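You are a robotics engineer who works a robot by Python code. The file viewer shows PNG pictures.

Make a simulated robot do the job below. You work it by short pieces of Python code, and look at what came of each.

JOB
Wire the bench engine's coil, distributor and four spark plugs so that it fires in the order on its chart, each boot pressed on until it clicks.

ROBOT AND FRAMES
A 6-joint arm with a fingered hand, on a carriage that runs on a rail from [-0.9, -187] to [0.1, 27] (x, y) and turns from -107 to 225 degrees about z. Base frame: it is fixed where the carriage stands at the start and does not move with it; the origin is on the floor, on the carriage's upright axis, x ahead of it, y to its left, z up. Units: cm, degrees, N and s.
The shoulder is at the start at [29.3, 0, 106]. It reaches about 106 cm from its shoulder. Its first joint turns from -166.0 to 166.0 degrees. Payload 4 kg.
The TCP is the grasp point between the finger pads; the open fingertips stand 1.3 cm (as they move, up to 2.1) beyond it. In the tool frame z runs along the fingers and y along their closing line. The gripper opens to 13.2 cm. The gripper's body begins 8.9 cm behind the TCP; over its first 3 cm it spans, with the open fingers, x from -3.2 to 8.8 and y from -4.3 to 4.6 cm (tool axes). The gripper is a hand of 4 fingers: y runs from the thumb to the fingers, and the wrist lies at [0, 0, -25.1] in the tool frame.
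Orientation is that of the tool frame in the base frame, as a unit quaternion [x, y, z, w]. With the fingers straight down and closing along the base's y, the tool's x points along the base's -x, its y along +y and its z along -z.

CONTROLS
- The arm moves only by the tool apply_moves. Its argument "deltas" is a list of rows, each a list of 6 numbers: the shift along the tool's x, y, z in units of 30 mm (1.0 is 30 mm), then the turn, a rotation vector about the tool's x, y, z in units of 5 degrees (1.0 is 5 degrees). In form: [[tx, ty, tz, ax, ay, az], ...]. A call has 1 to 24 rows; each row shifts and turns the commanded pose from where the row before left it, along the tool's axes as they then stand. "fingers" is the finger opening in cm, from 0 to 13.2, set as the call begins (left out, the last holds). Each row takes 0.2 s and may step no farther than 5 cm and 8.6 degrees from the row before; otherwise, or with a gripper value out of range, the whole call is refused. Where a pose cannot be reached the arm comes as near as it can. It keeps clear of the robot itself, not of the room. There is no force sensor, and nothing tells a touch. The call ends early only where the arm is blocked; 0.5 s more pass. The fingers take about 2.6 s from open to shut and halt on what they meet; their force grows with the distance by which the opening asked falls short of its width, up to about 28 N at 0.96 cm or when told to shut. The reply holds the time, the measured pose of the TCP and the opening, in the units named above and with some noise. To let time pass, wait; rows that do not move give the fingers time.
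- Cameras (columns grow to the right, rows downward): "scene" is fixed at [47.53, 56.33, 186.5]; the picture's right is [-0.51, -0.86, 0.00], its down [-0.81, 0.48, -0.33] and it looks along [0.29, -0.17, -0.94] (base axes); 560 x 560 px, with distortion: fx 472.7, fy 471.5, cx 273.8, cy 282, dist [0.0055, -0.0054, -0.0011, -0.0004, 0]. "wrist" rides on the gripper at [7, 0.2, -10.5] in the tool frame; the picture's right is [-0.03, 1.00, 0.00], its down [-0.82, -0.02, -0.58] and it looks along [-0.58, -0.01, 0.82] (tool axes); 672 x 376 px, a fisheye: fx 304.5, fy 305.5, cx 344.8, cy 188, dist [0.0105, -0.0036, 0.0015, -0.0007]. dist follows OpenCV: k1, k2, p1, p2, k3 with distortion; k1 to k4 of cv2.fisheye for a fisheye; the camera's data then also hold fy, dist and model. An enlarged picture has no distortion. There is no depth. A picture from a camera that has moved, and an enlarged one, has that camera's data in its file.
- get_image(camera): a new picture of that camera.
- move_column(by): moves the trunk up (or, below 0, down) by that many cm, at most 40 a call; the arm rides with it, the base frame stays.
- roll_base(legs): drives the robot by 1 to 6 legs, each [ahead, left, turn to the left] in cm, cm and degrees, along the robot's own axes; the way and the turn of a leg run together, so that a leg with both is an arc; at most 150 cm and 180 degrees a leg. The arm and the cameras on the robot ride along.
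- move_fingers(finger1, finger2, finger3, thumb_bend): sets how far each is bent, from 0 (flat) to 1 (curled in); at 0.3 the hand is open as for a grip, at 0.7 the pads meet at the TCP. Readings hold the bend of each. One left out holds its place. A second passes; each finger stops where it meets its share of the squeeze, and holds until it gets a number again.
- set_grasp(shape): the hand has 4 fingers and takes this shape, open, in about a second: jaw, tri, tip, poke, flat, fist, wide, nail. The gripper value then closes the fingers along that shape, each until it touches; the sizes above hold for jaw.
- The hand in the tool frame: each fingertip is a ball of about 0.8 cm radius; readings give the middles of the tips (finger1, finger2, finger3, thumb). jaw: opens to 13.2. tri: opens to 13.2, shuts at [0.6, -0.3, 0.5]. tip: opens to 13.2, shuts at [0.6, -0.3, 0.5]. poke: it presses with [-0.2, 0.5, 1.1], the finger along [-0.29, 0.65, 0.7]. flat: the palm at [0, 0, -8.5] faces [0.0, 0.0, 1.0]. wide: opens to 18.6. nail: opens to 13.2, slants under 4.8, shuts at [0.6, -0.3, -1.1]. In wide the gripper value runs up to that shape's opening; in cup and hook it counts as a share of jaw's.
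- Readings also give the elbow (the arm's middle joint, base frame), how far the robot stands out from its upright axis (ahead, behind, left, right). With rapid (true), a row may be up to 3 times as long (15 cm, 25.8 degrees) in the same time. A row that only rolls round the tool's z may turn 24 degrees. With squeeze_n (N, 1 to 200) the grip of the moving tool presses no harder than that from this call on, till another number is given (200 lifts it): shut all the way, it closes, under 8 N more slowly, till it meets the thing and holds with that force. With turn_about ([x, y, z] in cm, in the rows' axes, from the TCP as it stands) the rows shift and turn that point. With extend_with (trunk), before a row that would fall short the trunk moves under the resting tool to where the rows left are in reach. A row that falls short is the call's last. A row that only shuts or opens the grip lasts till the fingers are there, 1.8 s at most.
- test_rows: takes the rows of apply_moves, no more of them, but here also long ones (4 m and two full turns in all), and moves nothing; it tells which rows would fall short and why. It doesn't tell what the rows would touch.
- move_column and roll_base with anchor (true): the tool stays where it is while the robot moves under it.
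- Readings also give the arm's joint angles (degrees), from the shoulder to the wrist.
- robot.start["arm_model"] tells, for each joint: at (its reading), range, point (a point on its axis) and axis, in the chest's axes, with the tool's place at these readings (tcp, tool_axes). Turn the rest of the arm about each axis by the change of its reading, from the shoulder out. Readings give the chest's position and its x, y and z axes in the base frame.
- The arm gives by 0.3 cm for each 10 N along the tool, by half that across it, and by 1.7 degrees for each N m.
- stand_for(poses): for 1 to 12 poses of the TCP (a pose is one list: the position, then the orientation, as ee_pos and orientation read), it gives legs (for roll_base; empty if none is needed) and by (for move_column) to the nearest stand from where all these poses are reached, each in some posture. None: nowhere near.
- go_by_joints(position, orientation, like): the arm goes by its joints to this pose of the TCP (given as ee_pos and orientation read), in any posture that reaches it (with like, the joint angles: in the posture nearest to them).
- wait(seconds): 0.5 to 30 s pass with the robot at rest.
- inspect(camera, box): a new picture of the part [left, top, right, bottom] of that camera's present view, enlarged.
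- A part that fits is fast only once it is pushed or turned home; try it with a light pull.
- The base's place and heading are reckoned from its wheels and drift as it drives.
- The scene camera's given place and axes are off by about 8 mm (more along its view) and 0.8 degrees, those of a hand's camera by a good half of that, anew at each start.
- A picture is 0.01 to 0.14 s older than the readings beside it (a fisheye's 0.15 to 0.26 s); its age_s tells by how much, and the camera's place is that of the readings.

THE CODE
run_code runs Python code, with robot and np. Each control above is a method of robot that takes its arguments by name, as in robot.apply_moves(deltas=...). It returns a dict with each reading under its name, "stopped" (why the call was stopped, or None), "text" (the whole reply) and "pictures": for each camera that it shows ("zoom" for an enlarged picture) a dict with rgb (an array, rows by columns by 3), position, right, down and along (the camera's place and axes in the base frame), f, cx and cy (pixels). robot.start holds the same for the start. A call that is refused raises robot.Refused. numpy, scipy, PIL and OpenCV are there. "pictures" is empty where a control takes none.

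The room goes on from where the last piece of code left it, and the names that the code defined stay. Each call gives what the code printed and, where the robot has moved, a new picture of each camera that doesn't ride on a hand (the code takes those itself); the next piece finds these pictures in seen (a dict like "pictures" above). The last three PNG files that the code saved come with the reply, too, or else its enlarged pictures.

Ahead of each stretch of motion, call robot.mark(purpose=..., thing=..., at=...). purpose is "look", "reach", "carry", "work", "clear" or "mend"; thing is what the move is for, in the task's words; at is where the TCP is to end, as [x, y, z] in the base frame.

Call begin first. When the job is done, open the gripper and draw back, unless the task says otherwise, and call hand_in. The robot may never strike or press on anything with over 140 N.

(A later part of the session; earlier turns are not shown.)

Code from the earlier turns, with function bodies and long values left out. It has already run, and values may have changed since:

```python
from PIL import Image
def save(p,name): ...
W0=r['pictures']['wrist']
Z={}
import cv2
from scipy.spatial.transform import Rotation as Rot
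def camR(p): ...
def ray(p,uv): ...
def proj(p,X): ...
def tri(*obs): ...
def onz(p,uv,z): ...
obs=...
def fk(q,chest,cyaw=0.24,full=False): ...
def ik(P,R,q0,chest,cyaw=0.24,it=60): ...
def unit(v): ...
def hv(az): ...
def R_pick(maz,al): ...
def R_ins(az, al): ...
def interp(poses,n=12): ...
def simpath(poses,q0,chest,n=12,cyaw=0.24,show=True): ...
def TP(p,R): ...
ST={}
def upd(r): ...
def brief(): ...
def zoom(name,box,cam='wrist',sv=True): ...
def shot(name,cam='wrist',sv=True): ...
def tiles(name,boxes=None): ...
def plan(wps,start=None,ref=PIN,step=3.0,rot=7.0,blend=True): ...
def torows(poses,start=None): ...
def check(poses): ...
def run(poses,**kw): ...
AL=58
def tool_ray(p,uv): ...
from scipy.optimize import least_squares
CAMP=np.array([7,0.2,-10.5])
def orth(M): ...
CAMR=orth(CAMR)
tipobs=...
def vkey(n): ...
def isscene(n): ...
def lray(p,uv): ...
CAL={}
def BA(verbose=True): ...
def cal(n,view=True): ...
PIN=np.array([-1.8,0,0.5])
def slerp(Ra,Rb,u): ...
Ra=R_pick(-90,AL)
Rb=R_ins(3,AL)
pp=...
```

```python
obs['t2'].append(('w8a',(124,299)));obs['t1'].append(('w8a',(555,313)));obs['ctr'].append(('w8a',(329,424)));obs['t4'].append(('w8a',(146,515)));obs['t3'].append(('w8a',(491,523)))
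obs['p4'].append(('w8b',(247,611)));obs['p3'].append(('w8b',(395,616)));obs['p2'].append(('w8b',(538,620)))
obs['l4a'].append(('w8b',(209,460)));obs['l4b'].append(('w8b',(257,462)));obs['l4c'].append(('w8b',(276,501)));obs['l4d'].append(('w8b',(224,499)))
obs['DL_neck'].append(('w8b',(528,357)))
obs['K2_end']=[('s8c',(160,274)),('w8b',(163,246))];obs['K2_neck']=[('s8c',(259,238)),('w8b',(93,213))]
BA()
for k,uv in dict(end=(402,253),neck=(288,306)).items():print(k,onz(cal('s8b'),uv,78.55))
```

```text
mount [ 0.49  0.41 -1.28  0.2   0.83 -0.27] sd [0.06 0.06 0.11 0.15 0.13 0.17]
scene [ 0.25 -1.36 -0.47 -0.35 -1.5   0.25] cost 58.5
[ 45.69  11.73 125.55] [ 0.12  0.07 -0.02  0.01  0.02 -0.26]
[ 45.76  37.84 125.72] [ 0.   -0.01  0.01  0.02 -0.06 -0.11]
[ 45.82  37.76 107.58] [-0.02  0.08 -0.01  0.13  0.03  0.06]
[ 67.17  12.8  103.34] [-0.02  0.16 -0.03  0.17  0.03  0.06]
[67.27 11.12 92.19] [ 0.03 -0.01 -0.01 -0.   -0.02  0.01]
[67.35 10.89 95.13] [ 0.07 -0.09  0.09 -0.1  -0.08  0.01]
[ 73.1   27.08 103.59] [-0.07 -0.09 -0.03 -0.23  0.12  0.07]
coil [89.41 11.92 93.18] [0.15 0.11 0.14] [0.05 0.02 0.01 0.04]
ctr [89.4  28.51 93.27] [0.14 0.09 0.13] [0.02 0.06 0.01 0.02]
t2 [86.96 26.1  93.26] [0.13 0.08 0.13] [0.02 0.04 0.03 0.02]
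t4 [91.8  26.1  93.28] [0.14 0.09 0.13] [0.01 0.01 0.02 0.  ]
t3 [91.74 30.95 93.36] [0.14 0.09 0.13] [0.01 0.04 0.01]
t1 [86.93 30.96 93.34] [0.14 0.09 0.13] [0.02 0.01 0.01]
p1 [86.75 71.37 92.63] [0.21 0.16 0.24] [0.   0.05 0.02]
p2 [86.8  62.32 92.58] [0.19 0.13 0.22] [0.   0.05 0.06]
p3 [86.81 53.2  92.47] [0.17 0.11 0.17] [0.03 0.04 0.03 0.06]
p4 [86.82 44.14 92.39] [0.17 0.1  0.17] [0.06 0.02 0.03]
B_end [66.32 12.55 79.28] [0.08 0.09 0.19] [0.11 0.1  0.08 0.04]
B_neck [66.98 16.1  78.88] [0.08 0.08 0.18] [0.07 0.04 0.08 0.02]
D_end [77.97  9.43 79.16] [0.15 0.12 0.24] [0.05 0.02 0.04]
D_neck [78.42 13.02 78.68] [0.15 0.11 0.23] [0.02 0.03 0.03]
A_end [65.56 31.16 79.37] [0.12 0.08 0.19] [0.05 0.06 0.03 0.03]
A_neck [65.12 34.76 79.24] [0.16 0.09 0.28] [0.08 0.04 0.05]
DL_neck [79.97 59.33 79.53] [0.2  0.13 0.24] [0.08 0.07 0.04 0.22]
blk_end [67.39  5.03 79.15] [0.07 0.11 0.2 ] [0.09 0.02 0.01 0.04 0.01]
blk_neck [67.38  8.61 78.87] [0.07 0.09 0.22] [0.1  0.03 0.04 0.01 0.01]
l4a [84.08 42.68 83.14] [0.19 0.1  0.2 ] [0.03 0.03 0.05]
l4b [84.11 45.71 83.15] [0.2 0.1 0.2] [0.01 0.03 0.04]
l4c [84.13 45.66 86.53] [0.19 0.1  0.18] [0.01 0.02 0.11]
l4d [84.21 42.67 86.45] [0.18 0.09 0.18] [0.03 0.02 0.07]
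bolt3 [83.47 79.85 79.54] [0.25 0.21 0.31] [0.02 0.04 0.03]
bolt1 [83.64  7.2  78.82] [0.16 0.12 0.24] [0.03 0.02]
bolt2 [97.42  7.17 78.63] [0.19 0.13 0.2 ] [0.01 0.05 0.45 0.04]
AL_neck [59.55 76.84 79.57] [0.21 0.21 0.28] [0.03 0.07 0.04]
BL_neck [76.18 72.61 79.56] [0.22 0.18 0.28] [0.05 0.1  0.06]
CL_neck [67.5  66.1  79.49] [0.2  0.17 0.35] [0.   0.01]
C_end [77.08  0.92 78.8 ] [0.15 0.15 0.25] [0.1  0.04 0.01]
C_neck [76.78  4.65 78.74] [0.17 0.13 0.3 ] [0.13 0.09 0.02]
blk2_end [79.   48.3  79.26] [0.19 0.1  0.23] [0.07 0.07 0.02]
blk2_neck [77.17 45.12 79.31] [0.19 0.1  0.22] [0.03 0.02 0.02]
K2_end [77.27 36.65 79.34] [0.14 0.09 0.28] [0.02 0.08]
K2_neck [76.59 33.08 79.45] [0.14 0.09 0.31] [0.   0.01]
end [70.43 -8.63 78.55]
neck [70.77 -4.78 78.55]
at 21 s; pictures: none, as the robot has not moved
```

```python
obs['bolt2']=[o for o in obs['bolt2'] if o[0]!='w3b'];obs['DL_neck']=[o for o in obs['DL_neck'] if o[0]!='w8b']
LEVEL=[(['p1','p2','p3','p4'],0.02),(['t1','t2','t3','t4','ctr'],0.02),(['bolt1','bolt2','bolt3'],0.04),(['l4a','l4b'],0.03),(['l4c','l4d'],0.03),(['AL_neck','BL_neck','CL_neck','DL_neck'],0.1),(['A_neck','B_neck','C_neck','D_neck','blk_neck'],0.15),(['A_end','B_end','C_end','D_end','blk_end'],0.15)]
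def BA(verbose=True,vs=(.06,.13)):
    names=list(obs);keys=sorted({vkey(n) for v in obs.values() for n,_ in v if not isscene(n)})
    O=[(i,n,lray(Z[n],uv)) for i,k in enumerate(names) for n,uv in obs[k]]
    T=[(lray(Z[n],uv),np.array(X)) for n,uv,X in tipobs]
    X0=np.array([CAL['X'][k] if k in CAL['X'] else tri(*[(cal(n),uv) for n,uv in obs[k]])[0] for k in names])
    nv=len(keys);k0=tuple(np.round(W0['position'],2))
    pi=np.array([o[0] for o in O]);D=np.array([o[2] for o in O]);sc=np.array([isscene(o[1]) for o in O])
    vi=np.array([0 if isscene(o[1]) else keys.index(vkey(o[1])) for o in O])
    C0=np.array([Z[o[1]]['position'] for o in O]);R0=np.array([orth(camR(Z[o[1]])) for o in O])
    sg=np.array([max(1.2/Z[o[1]]['f'],0.0004) for o in O])
    LV=[([names.index(k) for k in g],s) for g,s in LEVEL]
    pv=np.array([[.25,.25,.1,.13,.13,.15] if k==k0 else [vs[0]]*3+[vs[1]]*3 for k in keys])
    def res(x,ret=False):
        m=x[:6];s=x[6:12];v=x[12:12+6*nv].reshape(nv,6);X=x[12+6*nv:].reshape(-1,3)
        e=np.where(sc[:,None],s,m)
        Rm=Rot.from_rotvec(np.radians(e[:,3:])).as_matrix()
        vv=np.where(sc[:,None],0,v[vi]);Rv=Rot.from_rotvec(np.radians(vv[:,3:])).as_matrix()
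        C=C0+np.einsum('nij,nj->ni',R0,e[:,:3])+vv[:,:3];R=Rv@R0@Rm
        c=np.einsum('nji,nj->ni',R,X[pi]-C);dist=np.linalg.norm(c,axis=1);c/=dist[:,None]
        r=(c-D)/np.hypot(sg,0.02/dist)[:,None]
        Rc=CAMR@Rot.from_rotvec(np.radians(m[3:])).as_matrix();Cc=CAMP+CAMR@m[:3]
        rt=np.array([(unit(Rc.T@(Xt-Cc))-d)*13/0.1 for d,Xt in T])
        if ret: return np.linalg.norm(c-D,axis=1)*dist,rt*0.1
        lv=np.concatenate([(X[g,2]-X[g,2].mean())/s_ for g,s_ in LV])
        return np.r_[r.ravel(),np.ravel(rt),lv,m/[.5,.5,.9,.5,.5,.5],s/[1,1,1.6,.8,.8,.8],(v/pv).ravel()]
    x0=np.r_[CAL['m'],CAL['s'],np.ravel([CAL['v'].get(k,np.zeros(6)) for k in keys]),X0.ravel()]
    sol=least_squares(res,x0,loss='soft_l1',f_scale=2)
    x=sol.x;cov=np.linalg.inv(sol.jac.T@sol.jac);sd=np.sqrt(np.diag(cov))
    CAL.update(m=x[:6],s=x[6:12],v=dict(zip(keys,x[12:12+6*nv].reshape(nv,6))),X=dict(zip(names,x[12+6*nv:].reshape(-1,3))),sd=dict(zip(names,sd[12+6*nv:].reshape(-1,3))))
    print('mount',x[:6],'sd',sd[:6]);print('scene',x[6:12],'cost',round(sol.cost,1))
    if verbose:
        for k in keys:print(np.array(k),CAL['v'][k])
        e,rt=res(x,True);print(rt)
        for i,k in enumerate(names):print(k,CAL['X'][k],CAL['sd'][k],e[pi==i])
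BA()
for k,uv in dict(end=(402,253),neck=(288,306)).items():print(k,onz(cal('s8b'),uv,78.9))
```

```text
mount [ 0.55  0.36 -1.34  0.28  0.7  -0.5 ] sd [0.07 0.07 0.12 0.15 0.13 0.16]
scene [ 0.04 -1.17 -0.53 -0.31 -1.36  0.06] cost 50.2
[ 45.69  11.73 125.55] [ 0.21  0.09 -0.02  0.01 -0.04 -0.19]
[ 45.76  37.84 125.72] [ 0.    0.   -0.    0.02 -0.06 -0.07]
[ 45.82  37.76 107.58] [-0.02  0.06 -0.03  0.1   0.1   0.06]
[ 67.17  12.8  103.34] [-0.02  0.12 -0.03  0.25  0.06  0.01]
[67.27 11.12 92.19] [ 0.02 -0.03 -0.   -0.03 -0.03  0.01]
[67.35 10.89 95.13] [ 0.05 -0.08  0.12 -0.19 -0.14 -0.01]
[ 73.1   27.08 103.59] [-0.04 -0.05 -0.02 -0.32  0.14  0.15]
[[ 0.18 -0.03  0.04]
 [-0.14  0.    0.02]
 [ 0.18  0.18  0.09]
 [-0.03  0.24  0.05]]
coil [89.34 11.98 93.24] [0.15 0.11 0.15] [0.04 0.02 0.01 0.05]
ctr [89.3  28.56 93.27] [0.13 0.09 0.13] [0.02 0.05 0.01 0.01]
t2 [86.86 26.14 93.27] [0.12 0.09 0.13] [0.04 0.04 0.02 0.02]
t4 [91.71 26.15 93.27] [0.14 0.1  0.13] [0.01 0.01 0.02 0.01]
t3 [91.7  30.99 93.27] [0.14 0.1  0.13] [0.03 0.04 0.01]
t1 [86.88 31.   93.27] [0.13 0.09 0.13] [0.03 0.01 0.01]
p1 [86.65 71.46 92.3 ] [0.22 0.15 0.15] [0.01 0.12 0.01]
p2 [86.71 62.4  92.29] [0.19 0.13 0.15] [0.   0.09 0.08]
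p3 [86.72 53.25 92.29] [0.17 0.11 0.15] [0.03 0.03 0.02 0.06]
p4 [86.71 44.17 92.29] [0.16 0.1  0.15] [0.07 0.02 0.01]
B_end [66.28 12.48 79.34] [0.09 0.09 0.17] [0.13 0.08 0.1  0.04]
B_neck [66.92 16.03 78.96] [0.09 0.09 0.17] [0.07 0.04 0.06 0.02]
D_end [77.89  9.42 79.28] [0.13 0.11 0.19] [0.04 0.03 0.06]
D_neck [78.29 13.03 78.89] [0.13 0.11 0.19] [0.03 0.04 0.06]
A_end [65.48 31.09 79.3 ] [0.12 0.09 0.17] [0.06 0.03 0.04 0.02]
A_neck [65.08 34.67 79.02] [0.14 0.09 0.2 ] [0.09 0.04 0.05]
DL_neck [79.83 59.33 79.29] [0.21 0.13 0.21] [0.09 0.04 0.03]
blk_end [67.36  4.99 79.28] [0.08 0.11 0.17] [0.09 0.01 0.01 0.03 0.01]
blk_neck [67.34  8.55 78.97] [0.08 0.09 0.19] [0.1  0.05 0.03 0.01 0.01]
l4a [84.02 42.68 82.96] [0.18 0.1  0.18] [0.02 0.03 0.05]
l4b [84.04 45.72 82.96] [0.19 0.1  0.18] [0.01 0.03 0.04]
l4c [84.09 45.69 86.32] [0.18 0.1  0.16] [0.01 0.01 0.12]
l4d [84.12 42.68 86.32] [0.17 0.1  0.16] [0.02 0.01 0.08]
bolt3 [83.41 79.99 78.96] [0.26 0.21 0.18] [0.05 0.18 0.13]
bolt1 [83.57  7.21 78.96] [0.14 0.12 0.18] [0.03 0.02]
bolt2 [97.21  7.3  78.95] [0.18 0.13 0.18] [0.05 0.04 0.05]
AL_neck [59.35 76.83 79.29] [0.21 0.2  0.22] [0.03 0.07 0.04]
BL_neck [76.02 72.63 79.28] [0.23 0.18 0.21] [0.05 0.1  0.06]
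CL_neck [67.33 66.08 79.28] [0.2  0.16 0.22] [0.   0.02]
C_end [76.95  1.03 79.17] [0.13 0.14 0.2 ] [0.1  0.07 0.02]
C_neck [76.71  4.65 78.96] [0.13 0.12 0.2 ] [0.15 0.08 0.01]
blk2_end [78.9  48.28 79.07] [0.2  0.1  0.23] [0.07 0.07 0.03]
blk2_neck [77.07 45.09 79.14] [0.19 0.1  0.22] [0.03 0.01 0.03]
K2_end [77.18 36.62 79.21] [0.15 0.09 0.28] [0.02 0.09]
K2_neck [76.51 33.03 79.34] [0.15 0.1  0.31] [0.   0.02]
end [70.36 -8.56 78.9 ]
neck [70.69 -4.7  78.9 ]
at 21 s; pictures: none, as the robot has not moved
```

```python
robot.mark(purpose='mend',thing='black lead, right boot (slipped)',at=[70.5,-7.4,81])
upd(robot.move_fingers(finger2=0.6,finger3=0.6))
e=onz(cal('s8b'),(402,253),79.28);n=onz(cal('s8b'),(288,306),78.97);maz=np.degrees(np.arctan2(*(e-n)[1::-1]));g=e+unit(n-e)*1.7;print(e,n,maz)
Rp=R_pick(maz,AL)
pp=plan([([78,12,98],slerp(ST['R'],Rp,0.45)),(g+[0,0.5,9],Rp),(g+[0,0,3.2],Rp)],ref=PIN,step=3,rot=7)
run(pp)
shot('w9');zoom('w9c',[260,140,420,300])
```

```text
[70.28 -8.33 79.28] [70.67 -4.66 78.97] -96.03306077337497
rows 19 end [  17.   20.  127.  -79.   58. -129.] min [  -1.   -1.  106.  -79.   35. -142.] max [ 17.  20. 127.   1.  66. -92.] maxstep 7.1 err 0.001
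pos err [-0.11 -0.13  0.03] rot err [ 0.03 -0.15  0.09]
t 26.4 tcp [70.3  -7.3  84.16] pinch [70.36 -6.77 82.37] q [  16.8   19.8  126.8  -79.1   58.  -129.5] bend [0.14 0.6  0.6  0.23] w 16.66
 tips [[1.82, 8.97, -0.32], [-1.81, 2.43, 0.54], [-1.83, -2.45, 0.43], [1.71, -9.23, -0.28]]
at 26 s; pictures: scene, w9.png, w9c.png
```

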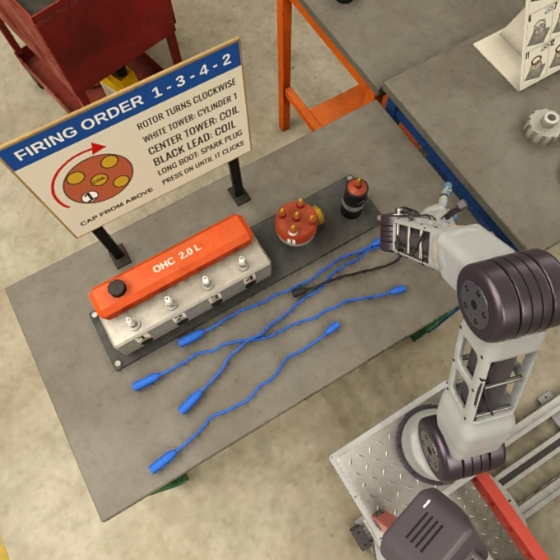

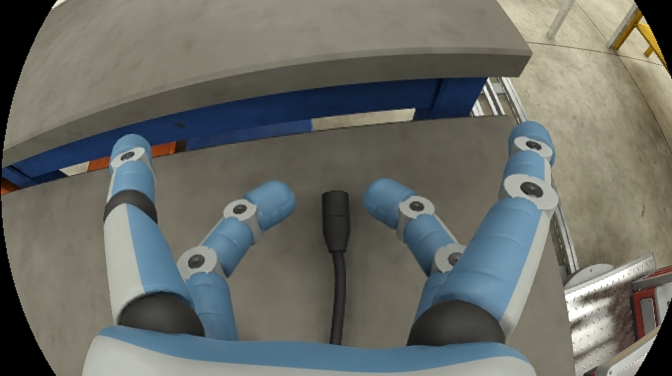

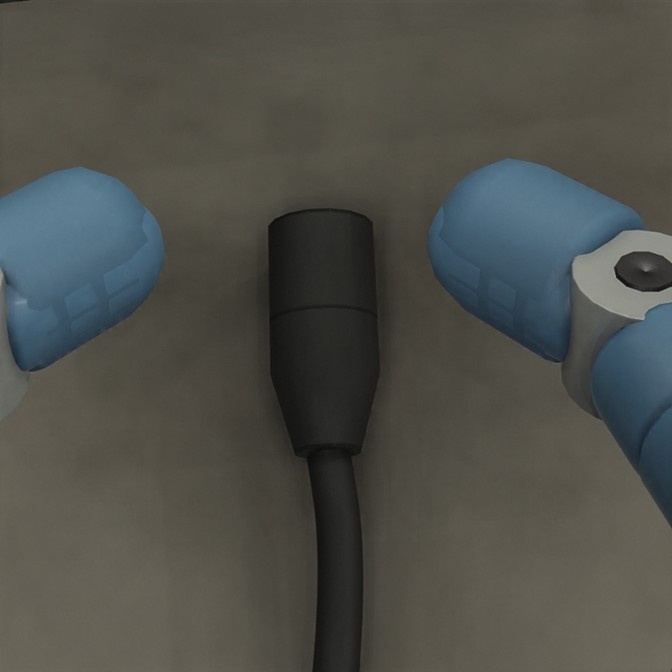

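```python
from scipy.ndimage import map_coordinates, gaussian_filter, binary_dilation
from scipy.spatial import ConvexHull
SHAPE={'s':np.array([[0,0.85],[2.35,0.87],[3.6,0.5]]),'l':np.array([[0,1.02],[4.6,1.02],[6.1,0.5]])};SEAM={'s':1.5,'l':3.0}
def pproj(p,X):
    c=(np.atleast_2d(X)-p['position'])@camR(p);return np.stack([p['f']*c[:,0]/c[:,2]+p['cx'],p['f']*c[:,1]/c[:,2]+p['cy']],1)
def ring(M,a,s,r,n=48):
    u=unit(np.cross(a,[0.3,0.5,0.8]));v=np.cross(a,u);t=np.linspace(0,2*np.pi,n,endpoint=False)
    N=np.outer(np.cos(t),u)+np.outer(np.sin(t),v);return M-a*s+r*N,N
def hull(p,M,a,sh):   # a: direction in which the mouth opens
    uv=pproj(p,np.vstack([ring(M,a,s,r)[0] for s,r in sh]));return uv[ConvexHull(uv).vertices]
def sdist(poly,pts):
    A=poly;B=np.roll(poly,-1,0);d=B-A;n=np.stack([d[:,1],-d[:,0]],1);n/=np.linalg.norm(n,axis=1)[:,None]+1e-12
    return (pts@n.T-(A*n).sum(1)).max(1)
def fingermask(im):
    im=gaussian_filter(im.astype(float),(1.5,1.5,0));R,G,B=im.transpose(2,0,1)
    a=(B-R)/(B+R+10);b=(B-G)/(B+G+10)
    return (a>0.13)&(b<0.215)
def edges(p,M,a,kind,col,rng,sh=None):
    sh=SHAPE[kind] if sh is None else sh
    im=gaussian_filter(p['rgb'].astype(float),(0.8,0.8,0));fm=cv2.morphologyEx(fingermask(p['rgb']).astype(np.uint8),cv2.MORPH_OPEN,np.ones((7,7)))>0
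    fm=binary_dilation(fm,iterations=3)
    poly=hull(p,M,a,sh);cl=np.vstack([poly,poly[:1]]);L=np.r_[0,np.cumsum(np.linalg.norm(np.diff(cl,axis=0),axis=1))]
    ts=np.arange(0,L[-1],max(3,L[-1]/170));f=lambda t:np.stack([np.interp(t%L[-1],L,cl[:,k]) for k in (0,1)],1)
    P=f(ts);d=f(ts+2)-f(ts-2);N=np.stack([d[:,1],-d[:,0]],1);N/=np.linalg.norm(N,axis=1)[:,None]
    nk=pproj(p,M-a*sh[-1,0])[0];sc=p['f']/np.linalg.norm(M-p['position'])
    o=np.arange(-rng,rng+0.1,0.5);out=[];H,W=fm.shape
    for q,n in zip(P,N):
        if np.linalg.norm(q-nk)<0.47*sc:continue
        xy=q+np.outer(o,n)
        if xy.min()<1 or xy[:,0].max()>W-2 or xy[:,1].max()>H-2:continue
        pr=np.stack([map_coordinates(im[...,c],[xy[:,1],xy[:,0]],order=1) for c in range(3)],1)
        if col=='b':
            v=pr[:,2]-0.5*(pr[:,0]+pr[:,1]);g=-np.gradient(v)
        else:
            g=np.linalg.norm(np.gradient(pr,axis=0),axis=1)*(np.gradient(pr.sum(1))>0)
        i=np.argmax(g)
        if g[i]<1.3 or i in(0,len(o)-1):continue
        lo,hi=max(i-3,0),min(i+4,len(o));w=np.maximum(g[lo:hi]-g[i]*0.4,0);e=q+n*(w@o[lo:hi])/w.sum()
        if fm[int(e[1]+.5),int(e[0]+.5)]:continue
        out.append(e)
    # seam
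    r=np.interp(SEAM[kind],sh[:,0],sh[:,1]);X,Nn=ring(M,a,SEAM[kind],r,90);vd=np.array([unit(p['position']-x) for x in X]);ok=(Nn*vd).sum(1)>0.45
    sp=[];lum=im.sum(2);ax=unit(pproj(p,M)[0]-nk)
    for q in pproj(p,X[ok]):
        oo=np.arange(-rng-3,rng+3.1,0.5);xy=q+np.outer(oo,ax)
        if xy.min()<1 or xy.max()>H-2:continue
        pr=map_coordinates(lum,[xy[:,1],xy[:,0]],order=1);k=np.zeros_like(pr);k[6:-6]=(pr[:-12]+pr[12:])/2-pr[6:-6];i=np.argmax(k)
        e=xy[i]
        if k[i]>3 and not fm[int(e[1]),int(e[0])]:sp.append(e)
    return np.array(out).reshape(-1,2),np.array(sp).reshape(-1,2)
def seamres(p,M,a,s,r,pts):
    if not len(pts):return np.zeros(0)
    out=[]
    for uv in pts:
        d=unit(camR(p)@np.array([(uv[0]-p['cx'])/p['f'],(uv[1]-p['cy'])/p['f'],1]));o=p['position']-M
        dp=d-a*(d@a);op=o-a*(o@a);A=dp@dp;B=op@dp;C=op@op-r*r;t=(-B-np.sqrt(max(B*B-A*C,0)))/A
        out.append((-(o+t*d)@a-s)*p['f']/t)
    return np.array(out)
def fitboot(ps,M,a,kind,col,shape=False,prior=None,rngs=(9,5,3),show='fit.png'):
    M=np.array(M,float);a=unit(a);sh=SHAPE[kind].copy();seam=SEAM[kind]
    for rng in rngs:
        E=[edges(p,M,a,kind,col,rng,sh) for p in ps];u=unit(np.cross(a,[.3,.5,.8]));v=np.cross(a,u)
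        def un(x):
            s=sh.copy();sm=seam
            if shape: s[0,1]+=x[5];s[1]+=x[6:8];s[2]+=x[8:10];sm=seam+x[10]
            return M+x[:3],unit(a+u*x[3]+v*x[4]),s,sm
        def res(x):
            m,aa,s,sm=un(x);r=[sdist(hull(p,m,aa,s),e) for p,(e,sp) in zip(ps,E)]+[0.7*seamres(p,m,aa,sm,np.interp(sm,s[:,0],s[:,1]),sp) for p,(e,sp) in zip(ps,E)]
            return np.concatenate(r+[x*0.3]+([prior(m,aa)] if prior else []))
        sol=least_squares(res,np.zeros(11 if shape else 5),loss='soft_l1',f_scale=0.7,diff_step=None,x_scale=0.1)
        M,a,sh,seam=un(sol.x)
        if shape:SEAM[kind]=seam
    if shape:SHAPE[kind]=sh
    print('fit rms',np.sqrt(np.mean(sol.fun**2)).round(2),'n',[(len(e),len(s)) for e,s in E])
    if show:
        ims=[]
        for p,(e,sp) in zip(ps,E):
            im=p['rgb'].copy();h=hull(p,M,a,sh)
            cv2.polylines(im,[np.round(h*16).astype(np.int32)],True,(255,255,0),1,cv2.LINE_AA,4)
            for q in np.vstack([e,sp]):cv2.circle(im,tuple(np.round(q).astype(int).tolist()),1,(255,0,0),-1)
            ims.append(cv2.resize(im,(672,672)))
        Image.fromarray(np.hstack(ims)).save(show)
    return M,a
e,n=CAL['X']['blk_end'],CAL['X']['blk_neck']
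M,a=fitboot([cal('w5c')],e,e-n,'s','k',shape=True,prior=lambda m,a:np.array([(m[2]-79.25)*200]));print(M,a,SHAPE['s'],SEAM)
for nme in('w3c','w4c'):print(fitboot([cal(nme)],M,a,'s','k',show=None))
p=cal('w9c');e=onz(p,(321,222),79.28);n=onz(p,(328,451),78.97)
M9,a9=fitboot([p],e,e-n,'s','k',show='fit2.png');print(e,n,M9,a9)
```

```text
fit rms 0.2 n [(152, 29)]
[67.37  5.03 79.25] [ 0.01 -1.    0.01] [[0.   0.84]
 [2.38 0.84]
 [3.6  0.49]] {'s': np.float64(1.5722155851088537), 'l': 3.0}
fit rms 0.17 n [(127, 31)]
(array([67.37,  5.03, 79.19]), array([ 0.01, -1.  ,  0.  ]))
fit rms 0.19 n [(155, 30)]
(array([67.4 ,  4.96, 79.  ]), array([ 0.02, -1.  ,  0.  ]))
fit rms 0.15 n [(155, 30)]
[70.02 -8.04 79.28] [70.28 -4.55 78.97] [70.04 -8.17 78.73] [-0.07 -1.    0.01]
at 26 s; pictures: fit.png, fit2.png
```

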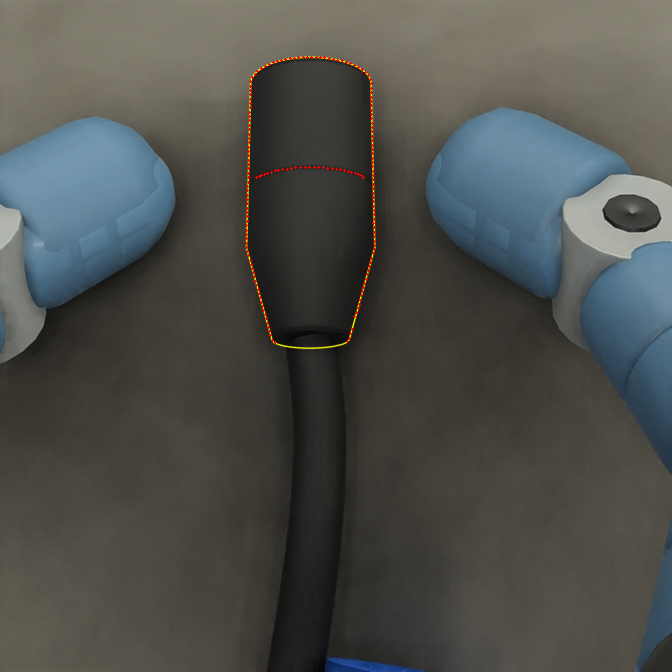

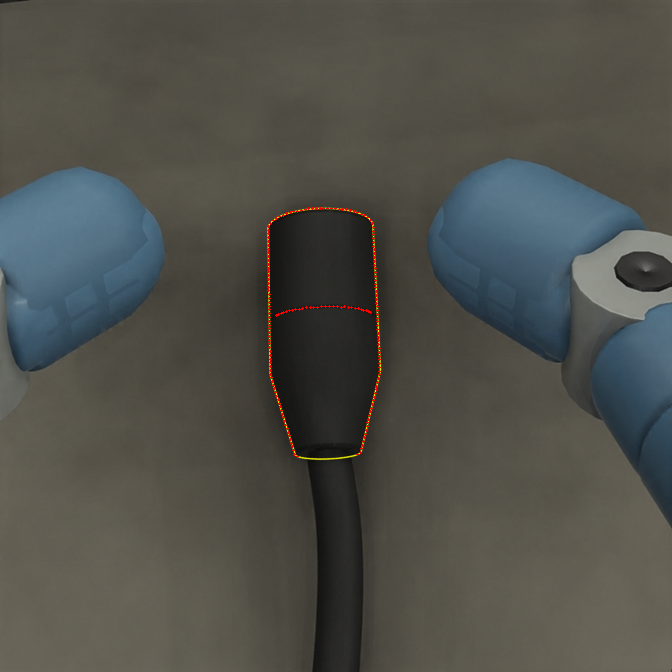

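```python
def toz(p,M,z): return p['position']+(M-p['position'])*(z-p['position'][2])/(M[2]-p['position'][2])
def azof(a): return float(np.degrees(np.arctan2(a[1],a[0])))
def pin(): return ST['P']+ST['R']@PIN
g=toz(p,M9-a9*1.7,79.0);g[2]=79.12;Rp=R_pick(azof(a9),AL);print(g)
run(plan([(g,Rp)],ref=PIN,step=1.2))
zoom('w10c',[260,140,420,300])
r=upd(robot.move_fingers(finger2=0.672,finger3=0.672));brief()
zoom('w11c',[260,140,420,300])
```

```text
[70.16 -6.39 79.12]
rows 3 end [  17.   23.  130.  -84.   56. -123.] min [  17.   20.  127.  -84.   56. -130.] max [  17.   23.  130.  -79.   58. -123.] maxstep 2.3 err 0.0
pos err [ 0.17 -0.08 -0.03] rot err [ 0.12 -0.01 -0.3 ]
t 27.5 tcp [70.29 -7.   80.88] pinch [70.33 -6.47 79.09] q [  16.5   23.   129.1  -83.7   56.6 -123.2] bend [0.14 0.6  0.6  0.23] w 16.66
 tips [[1.82, 8.97, -0.32], [-1.81, 2.43, 0.54], [-1.83, -2.45, 0.43], [1.71, -9.23, -0.28]]
t 28.7 tcp [70.32 -6.98 80.89] pinch [70.36 -6.45 79.1 ] q [  16.5   23.   129.1  -83.7   56.5 -123.2] bend [0.14 0.66 0.67 0.29] w 16.75
 tips [[1.82, 8.97, -0.32], [-1.82, 1.42, 0.53], [-1.82, -1.27, 0.6], [1.81, -9.3, -0.42]]
at 29 s; pictures: scene, w10c.png, w11c.png
```

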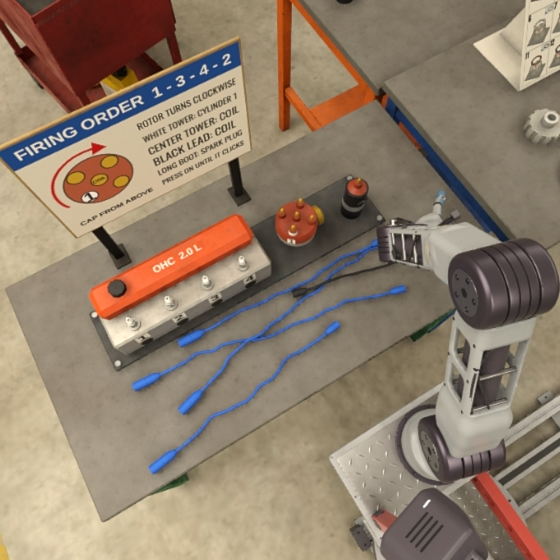

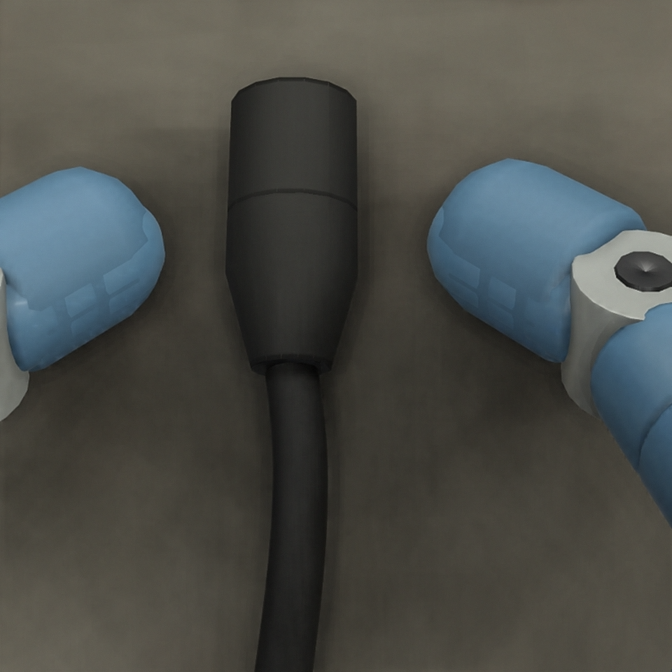

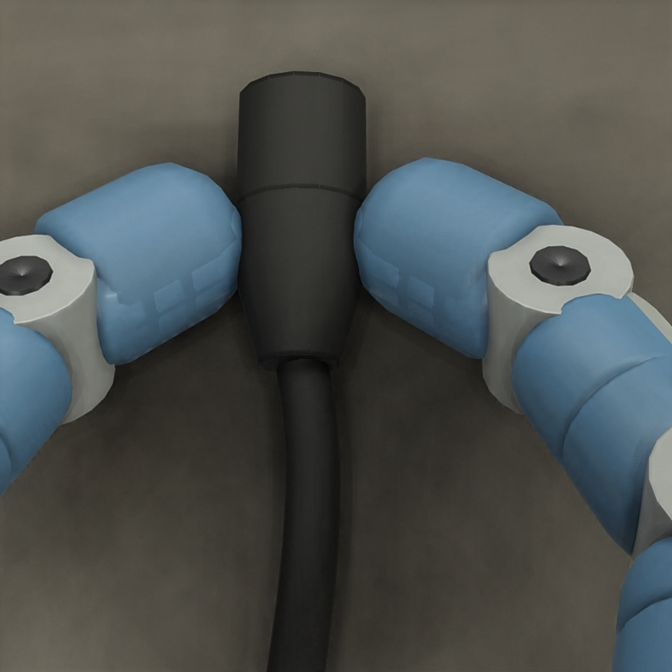

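```python
def camtool(n):
    """picture with its camera in the tool frame"""
    p=dict(Z[n]);m=CAL['m'];R=CAMR@Rot.from_rotvec(np.radians(m[3:])).as_matrix()
    p['position']=CAMP+CAMR@m[:3];p['right'],p['down'],p['along']=R.T;return p
def mtool(al): return np.array([np.cos(np.radians(al)),0,np.sin(np.radians(al))])
def inhand(n,kind,col,M=None,a=None,al=None,show='fit.png',rngs=(16,9,5,3)):
    if M is None: a=mtool(al);M=PIN+a*(2.0 if kind=='s' else 3.0)
    M,a=fitboot([camtool(n)],M,a,kind,col,show=show,rngs=rngs)
    d=M-PIN;nrm=unit(np.cross([0,1,0],a))
    print('M',M,'alpha %.1f yaw %.1f'%(np.degrees(np.arctan2(a[2],a[0])),np.degrees(np.arcsin(a[1]))),'mouth beyond pinch %.2f'%(d@a),'off (towards camera) %.2f'%(d@nrm))
    return M,a
inhand('w10c','s','k',al=AL,show=None)
Mt,at=inhand('w11c','s','k',al=AL)
zoom('w11d',[298,165,362,229])
for n in ('w5c','w6c','w7c'):
    print(n);inhand(n,'s','k',M=PIN+mtool(AL)*1.6+[0,{'w5c':0.1,'w6c':0.6,'w7c':0.7}[n],0],a=mtool(AL)+[0,{'w5c':0,'w6c':-.07,'w7c':-.15}[n],0],show=None)
```

```text
fit rms 0.24 n [(154, 29)]
M [-0.71 -0.1   2.05] alpha 56.9 yaw 0.2 mouth beyond pinch 1.90 off (towards camera) 0.06
fit rms 0.35 n [(92, 29)]
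M [-0.61  0.03  2.03] alpha 56.3 yaw 0.4 mouth beyond pinch 1.93 off (towards camera) 0.14
w5c
fit rms 0.19 n [(152, 29)]
M [-0.81  0.12  1.46] alpha 57.8 yaw -0.1 mouth beyond pinch 1.34 off (towards camera) 0.33
w6c
fit rms 0.37 n [(82, 27)]
M [-0.84  0.52  1.41] alpha 58.5 yaw -3.7 mouth beyond pinch 1.24 off (towards camera) 0.35
w7c
fit rms 0.33 n [(109, 24)]
M [-0.59  0.6   1.2 ] alpha 49.8 yaw -7.6 mouth beyond pinch 1.23 off (towards camera) 0.47
at 29 s; pictures: fit.png, w11d.png
```

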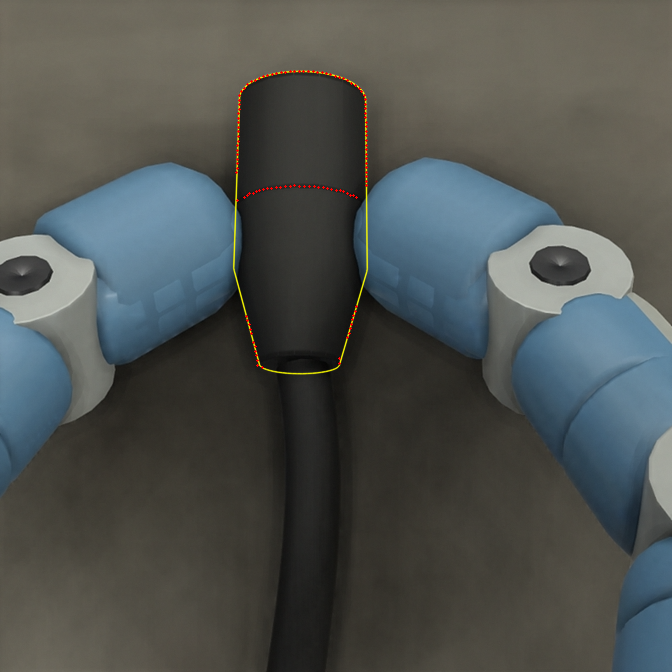

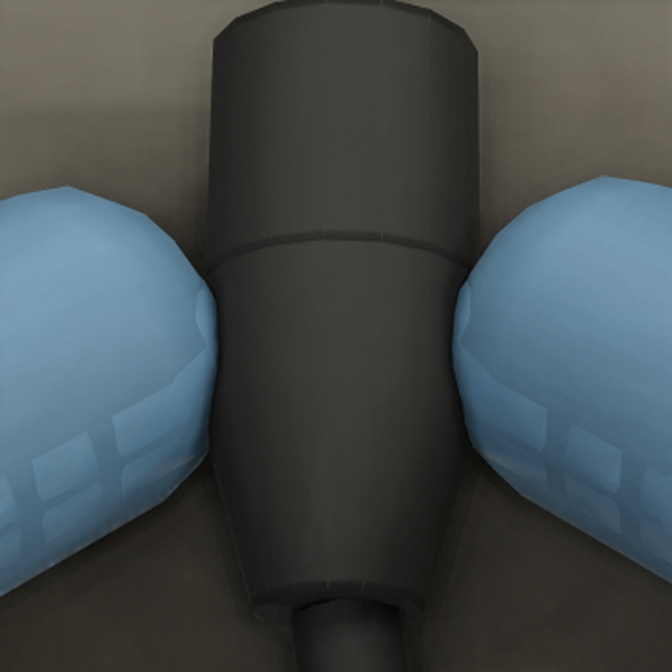

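```python
robot.mark(purpose='carry',thing='black lead, boot to the center tower',at=[87.8,28.5,96])
Ra=ST['R'].copy();Rb=R_ins(3,AL);p0=pin()
run(plan([(p0+[0,0.3,3],Ra),([70.3,-6,89],slerp(Ra,Rb,0.12))],ref=PIN,step=2.2,rot=6))
zoom('w12c',[260,140,420,300]);Mt,at=inhand('w12c','s','k',Mt,at)
```

```text
rows 5 end [  19.   10.  122.  -63.   56. -142.] min [  16.   10.  122.  -84.   56. -142.] max [  19.   23.  129.  -63.   57. -123.] maxstep 5.1 err 0.0
pos err [-0.19  0.28  0.04] rot err [0.23 0.1  0.2 ]
t 30.4 tcp [69.73 -6.47 90.71] pinch [70.1  -5.71 89.04] q [  19.1   10.   121.8  -62.6   55.9 -142.3] bend [0.14 0.66 0.67 0.29] w 16.76
 tips [[1.82, 8.97, -0.32], [-1.82, 1.42, 0.53], [-1.84, -1.31, 0.5], [1.81, -9.3, -0.42]]
fit rms 0.24 n [(114, 30)]
M [-0.34 -0.04  1.77] alpha 49.4 yaw -2.1 mouth beyond pinch 1.92 off (towards camera) 0.29
at 31 s; pictures: scene, w12c.png, fit.png
```

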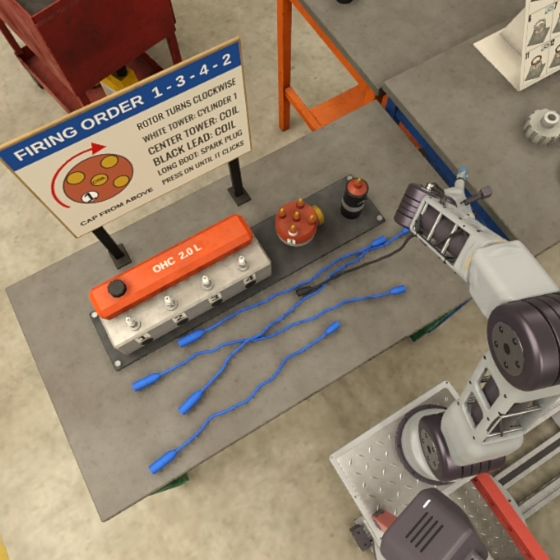

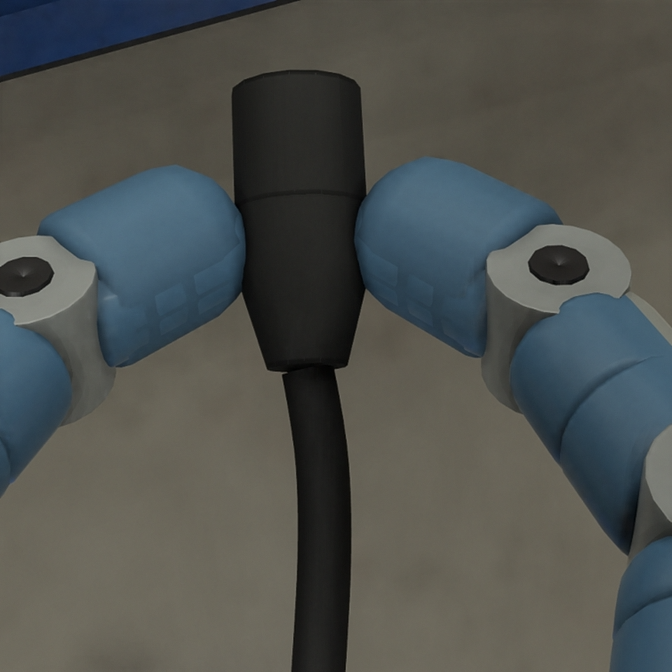

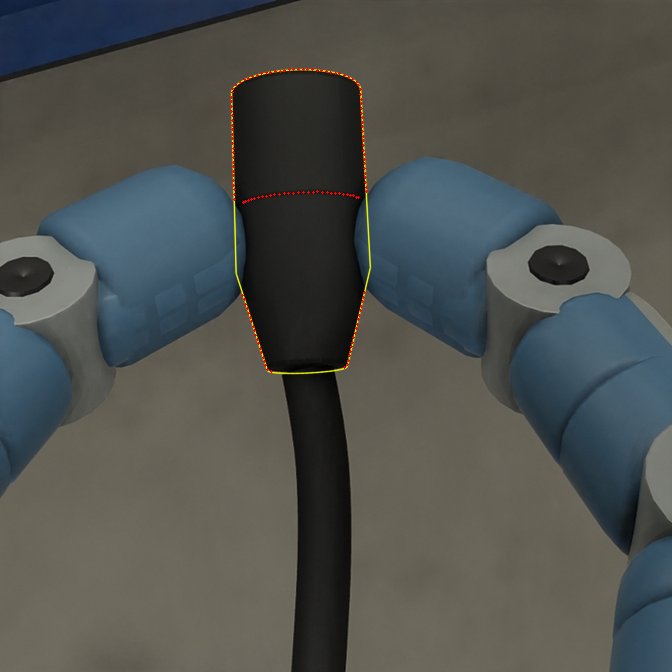

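```python
upd(robot.wait(seconds=1.0));brief()
zoom('w13c',[260,140,420,300],sv=False);Mt,at=inhand('w13c','s','k',Mt,at)
zoom('s13',[285,180,485,320],'scene')
```

```text
t 31.6 tcp [69.74 -6.46 90.71] pinch [70.11 -5.7  89.04] q [  19.1   10.   121.7  -62.6   55.9 -142.3] bend [0.14 0.66 0.67 0.29] w 16.76
 tips [[1.82, 8.97, -0.32], [-1.82, 1.42, 0.53], [-1.84, -1.31, 0.5], [1.81, -9.3, -0.42]]
fit rms 0.23 n [(114, 30)]
M [-0.33 -0.04  1.77] alpha 49.2 yaw -2.2 mouth beyond pinch 1.92 off (towards camera) 0.28
at 32 s; pictures: scene, fit.png, s13.png
```

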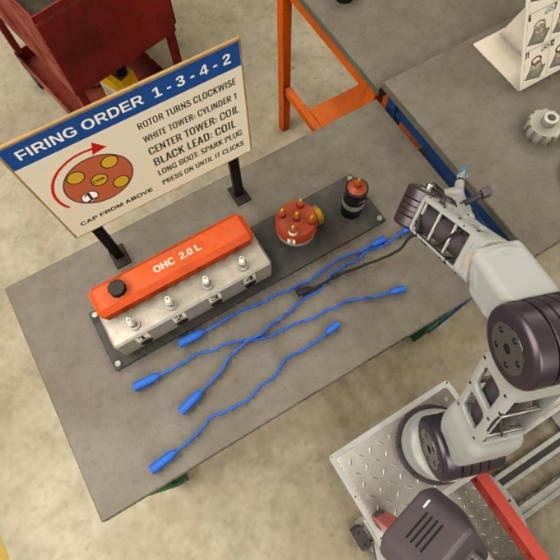

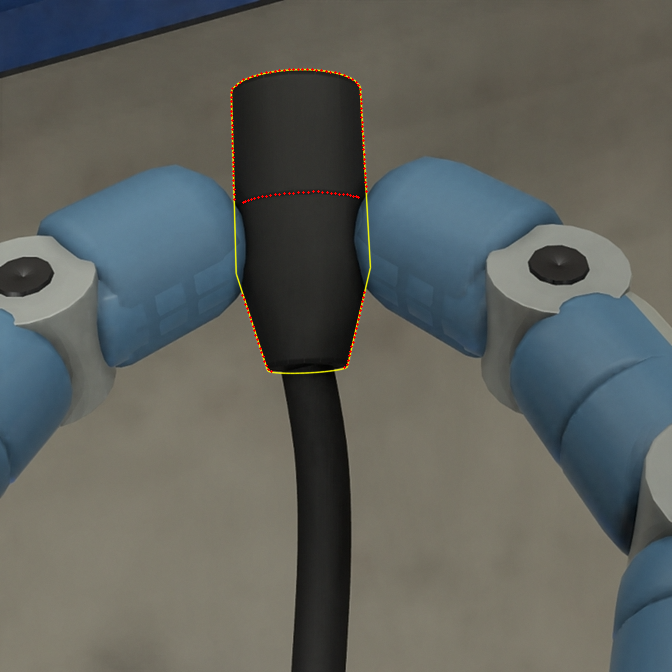

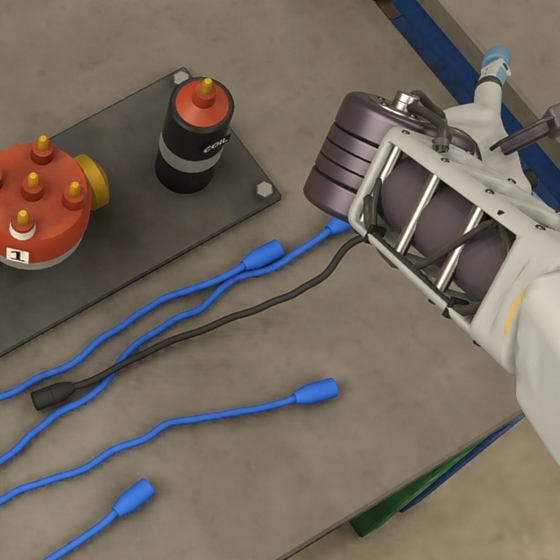

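```python
run(plan([([71,-5.5,96],slerp(Ra,Rb,0.3)),([73,-2,100],slerp(Ra,Rb,0.5))],ref=PIN,step=2.4,rot=6))
zoom('w14c',[260,140,420,300]);Mt,at=inhand('w14c','s','k',Mt,at)
print('boot axis in base',ST['R']@at)
```

```text
rows 8 end [  27.    2.  103.  -20.   63. -152.] min [  19.    2.  103.  -63.   56. -154.] max [  27.   10.  122.  -20.   63. -142.] maxstep 6.2 err 0.0
pos err [ 0.16 -0.04 -0.14] rot err [-0.22  0.01  0.  ]
t 33.6 tcp [ 71.8   -2.99 100.71] pinch [73.16 -2.04 99.86] q [  27.2    2.5  103.   -20.4   63.2 -151.8] bend [0.14 0.67 0.68 0.29] w 16.76
 tips [[1.82, 8.97, -0.32], [-1.78, 1.31, 0.63], [-1.78, -1.22, 0.54], [1.81, -9.3, -0.42]]
fit rms 1.09 n [(54, 0)]
M [-1.08 -0.37  3.41] alpha 43.4 yaw -8.5 mouth beyond pinch 2.55 off (towards camera) -1.62
boot axis in base [-0.4  -0.81 -0.43]
at 34 s; pictures: scene, w14c.png, fit.png
```

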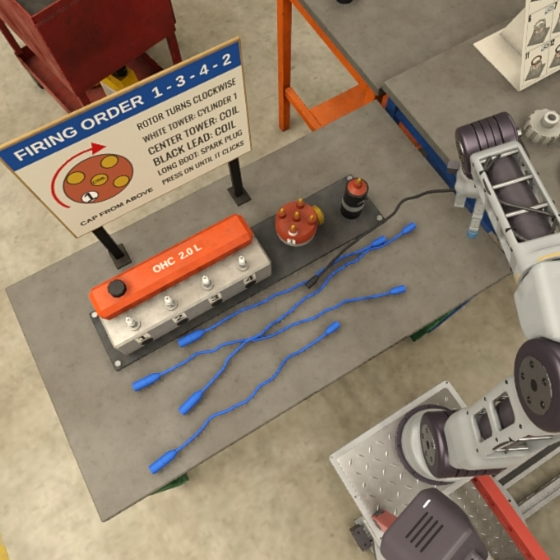

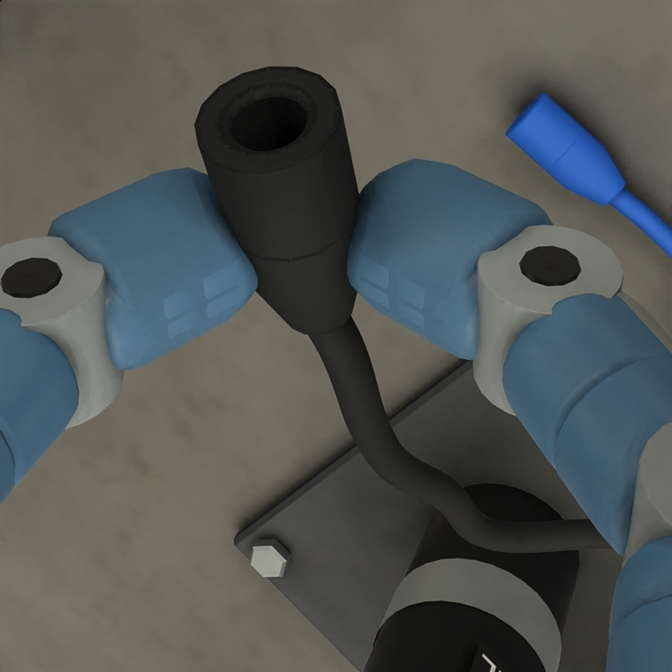

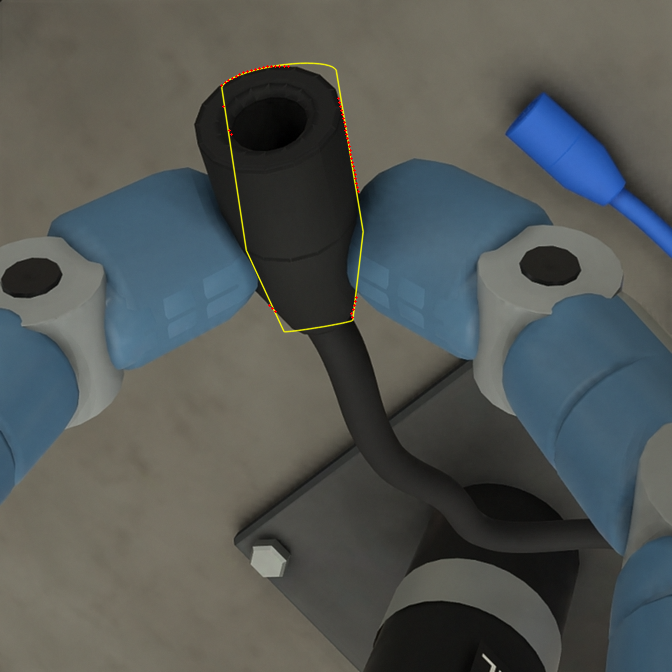

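```python
zoom('s14',[280,160,490,330],'scene');shot('w14')
p=cal('s14')
```

```text
at 34 s; pictures: s14.png, w14.png
```

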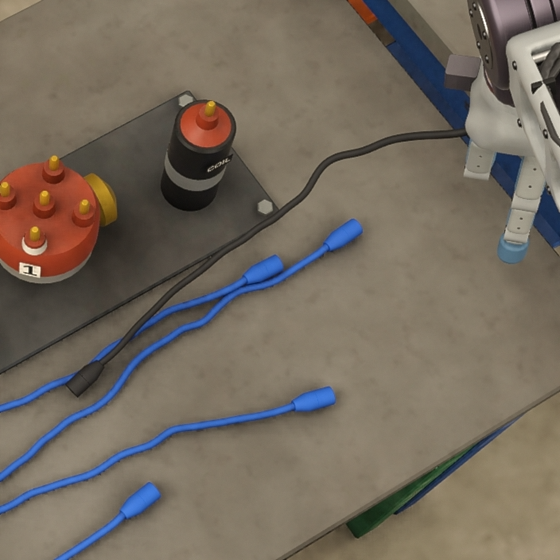

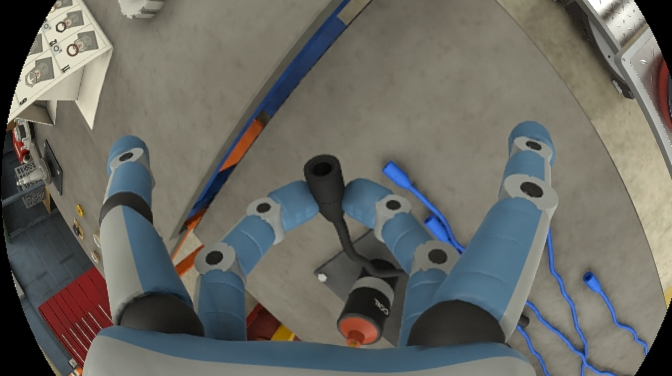

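```python
print(ST['R'])
for az,al in ((-130,15),(-125,20),(-120,25),(-135,10)):
    print(az,al,check(plan([([69,-5,88],R_pick(az,al)),([68,-5.5,79.6],R_pick(az,al))],ref=PIN)))
```

```text
[[-0.74 -0.67  0.05]
 [-0.63  0.68 -0.37]
 [ 0.22 -0.31 -0.93]]
rows 8 end [  36.   19.  114.  -19.   51. -163.] min [  27.    2.  103.  -20.   51. -165.] max [  36.   19.  114.  -17.   63. -152.] maxstep 3.8 err 0.0
-130 15 True
rows 8 end [  33.   19.  115.  -26.   51. -160.] min [  27.    2.  103.  -26.   51. -165.] max [  33.   19.  115.  -20.   63. -152.] maxstep 3.7 err 0.0
-125 20 True
rows 8 end [  30.   18.  116.  -33.   50. -157.] min [  27.    2.  103.  -33.   50. -163.] max [  30.   18.  116.  -20.   63. -152.] maxstep 3.5 err 0.0
-120 25 True
rows 8 end [  38.   18.  113.  -13.   50. -165.] min [  27.    2.  103.  -20.   50. -166.] max [  38.   18.  113.  -12.   63. -152.] maxstep 3.9 err 0.0
-135 10 True
at 34 s; pictures: none, as the robot has not moved
```

```python
robot.mark(purpose='mend',thing='black lead, set down to grip anew',at=[67,-6.5,80.5])
Rs=R_pick(-125,18)
run(plan([([69,-5.5,88],Rs),([68,-6,82],Rs),([68,-6,79.6],Rs)],ref=PIN,step=2.5))
zoom('w15c',[250,120,430,300])
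r=upd(robot.set_grasp(shape='jaw'));brief()
shot('w15')
```

```text
rows 9 end [  35.   19.  114.  -24.   50. -163.] min [  27.    2.  103.  -24.   50. -167.] max [  35.   19.  114.  -20.   63. -152.] maxstep 3.4 err 0.0
pos err [-0.09  0.07 -0.33] rot err [ 0.04 -0.1  -0.25]
t 36.1 tcp [67.02 -7.21 80.3 ] pinch [67.92 -5.94 79.27] q [  34.6   18.5  114.4  -23.8   49.7 -163.1] bend [0.14 0.68 0.69 0.29] w 16.78
 tips [[1.82, 8.97, -0.32], [-1.77, 1.11, 0.53], [-1.85, -1.04, 0.41], [1.81, -9.3, -0.42]]
t 37.0 tcp [67.06 -7.21 80.34] pinch [67.96 -5.94 79.31] q [  34.6   18.5  114.4  -23.8   49.8 -163.2] bend [0.3  0.31 0.31 0.32] w 12.7
 tips [[1.77, 7.4, 0.48], [-1.76, 7.3, 0.61], [-1.75, -7.32, 0.65], [1.74, -7.4, 0.57]]
at 37 s; pictures: scene, w15c.png, w15.png
```

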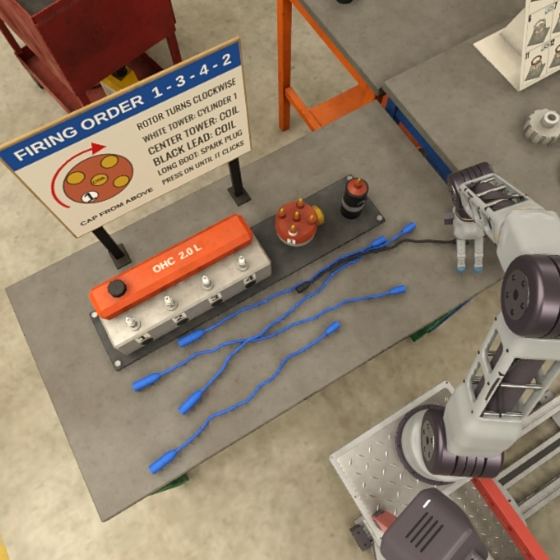

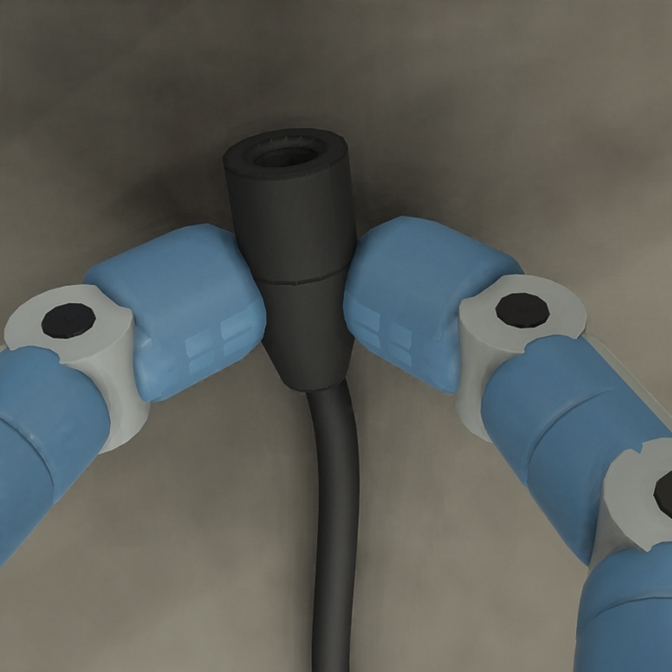

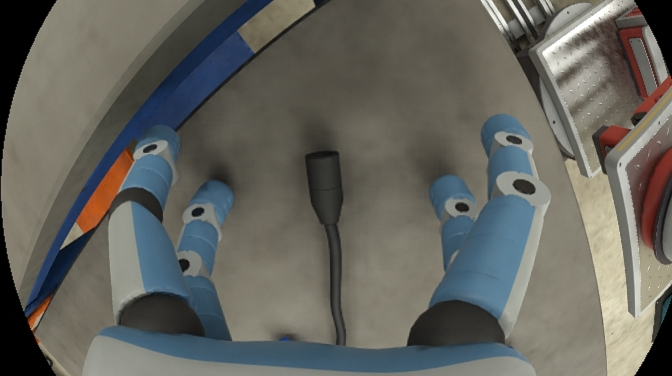

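```python
zoom('w15c',[250,120,410,280],sv=False)
ZS=79.0
p=cal('w15c');pf=cal('w15');e=onz(pf,(322,155),ZS);n=onz(pf,(330,222),ZS);print(e,n)
Mb,ab=fitboot([p],e,e-n,'s','k',rngs=(16,9,5,3));print(Mb,ab,azof(ab))
def R_down(xaz,tilt=0):
    return R_pick(xaz,tilt)
def pick_pose(M,a,h,z):
    """V2: -x pair on the boot, h from its mouth; returns pinch point and R"""
    a=unit([a[0],a[1],0]);g=M-a*h;g[2]=z;return g,R_down(azof(-a))
Mb=toz(p,Mb,ZS);g,Rg=pick_pose(Mb,ab,1.7,79.12);print(g)
az1=azof(-ab);print(az1)
wps=[(pin()+[0,0,3],ST['R'])]
c=g+Rg@(-PIN)+[0,0,0]
T0=ST['P']
azs=np.linspace(-125+360,az1,5)[1:]
wps=[(T0+[0,0,3],R_pick(-130,12))]+[((T0+(c-T0)*u)*[1,1,0]+[0,0,84],R_down(az,6*(1-u))) for u,az in zip((.25,.5,.75,1),azs)]+[(c+[0,0,3],Rg)]
pp=plan(wps,ref=np.zeros(3),step=3,rot=8.2);check(pp)
```

```text
[66.93 -7.99 79.  ] [68.77 -4.84 79.  ]
fit rms 0.36 n [(151, 29)]
[66.85 -8.05 79.36] [-0.51 -0.86  0.02] -120.64386252495173
[67.78 -6.55 79.12]
59.356137475048286
rows 23 end [ 41.  16. 112.  -0.  52. -10.] min [  35.   16.  108.  -24.   50. -166.] max [ 42.  18. 114.   1.  58. -10.] maxstep 8.3 err 0.0
at 37 s; pictures: fit.png
```

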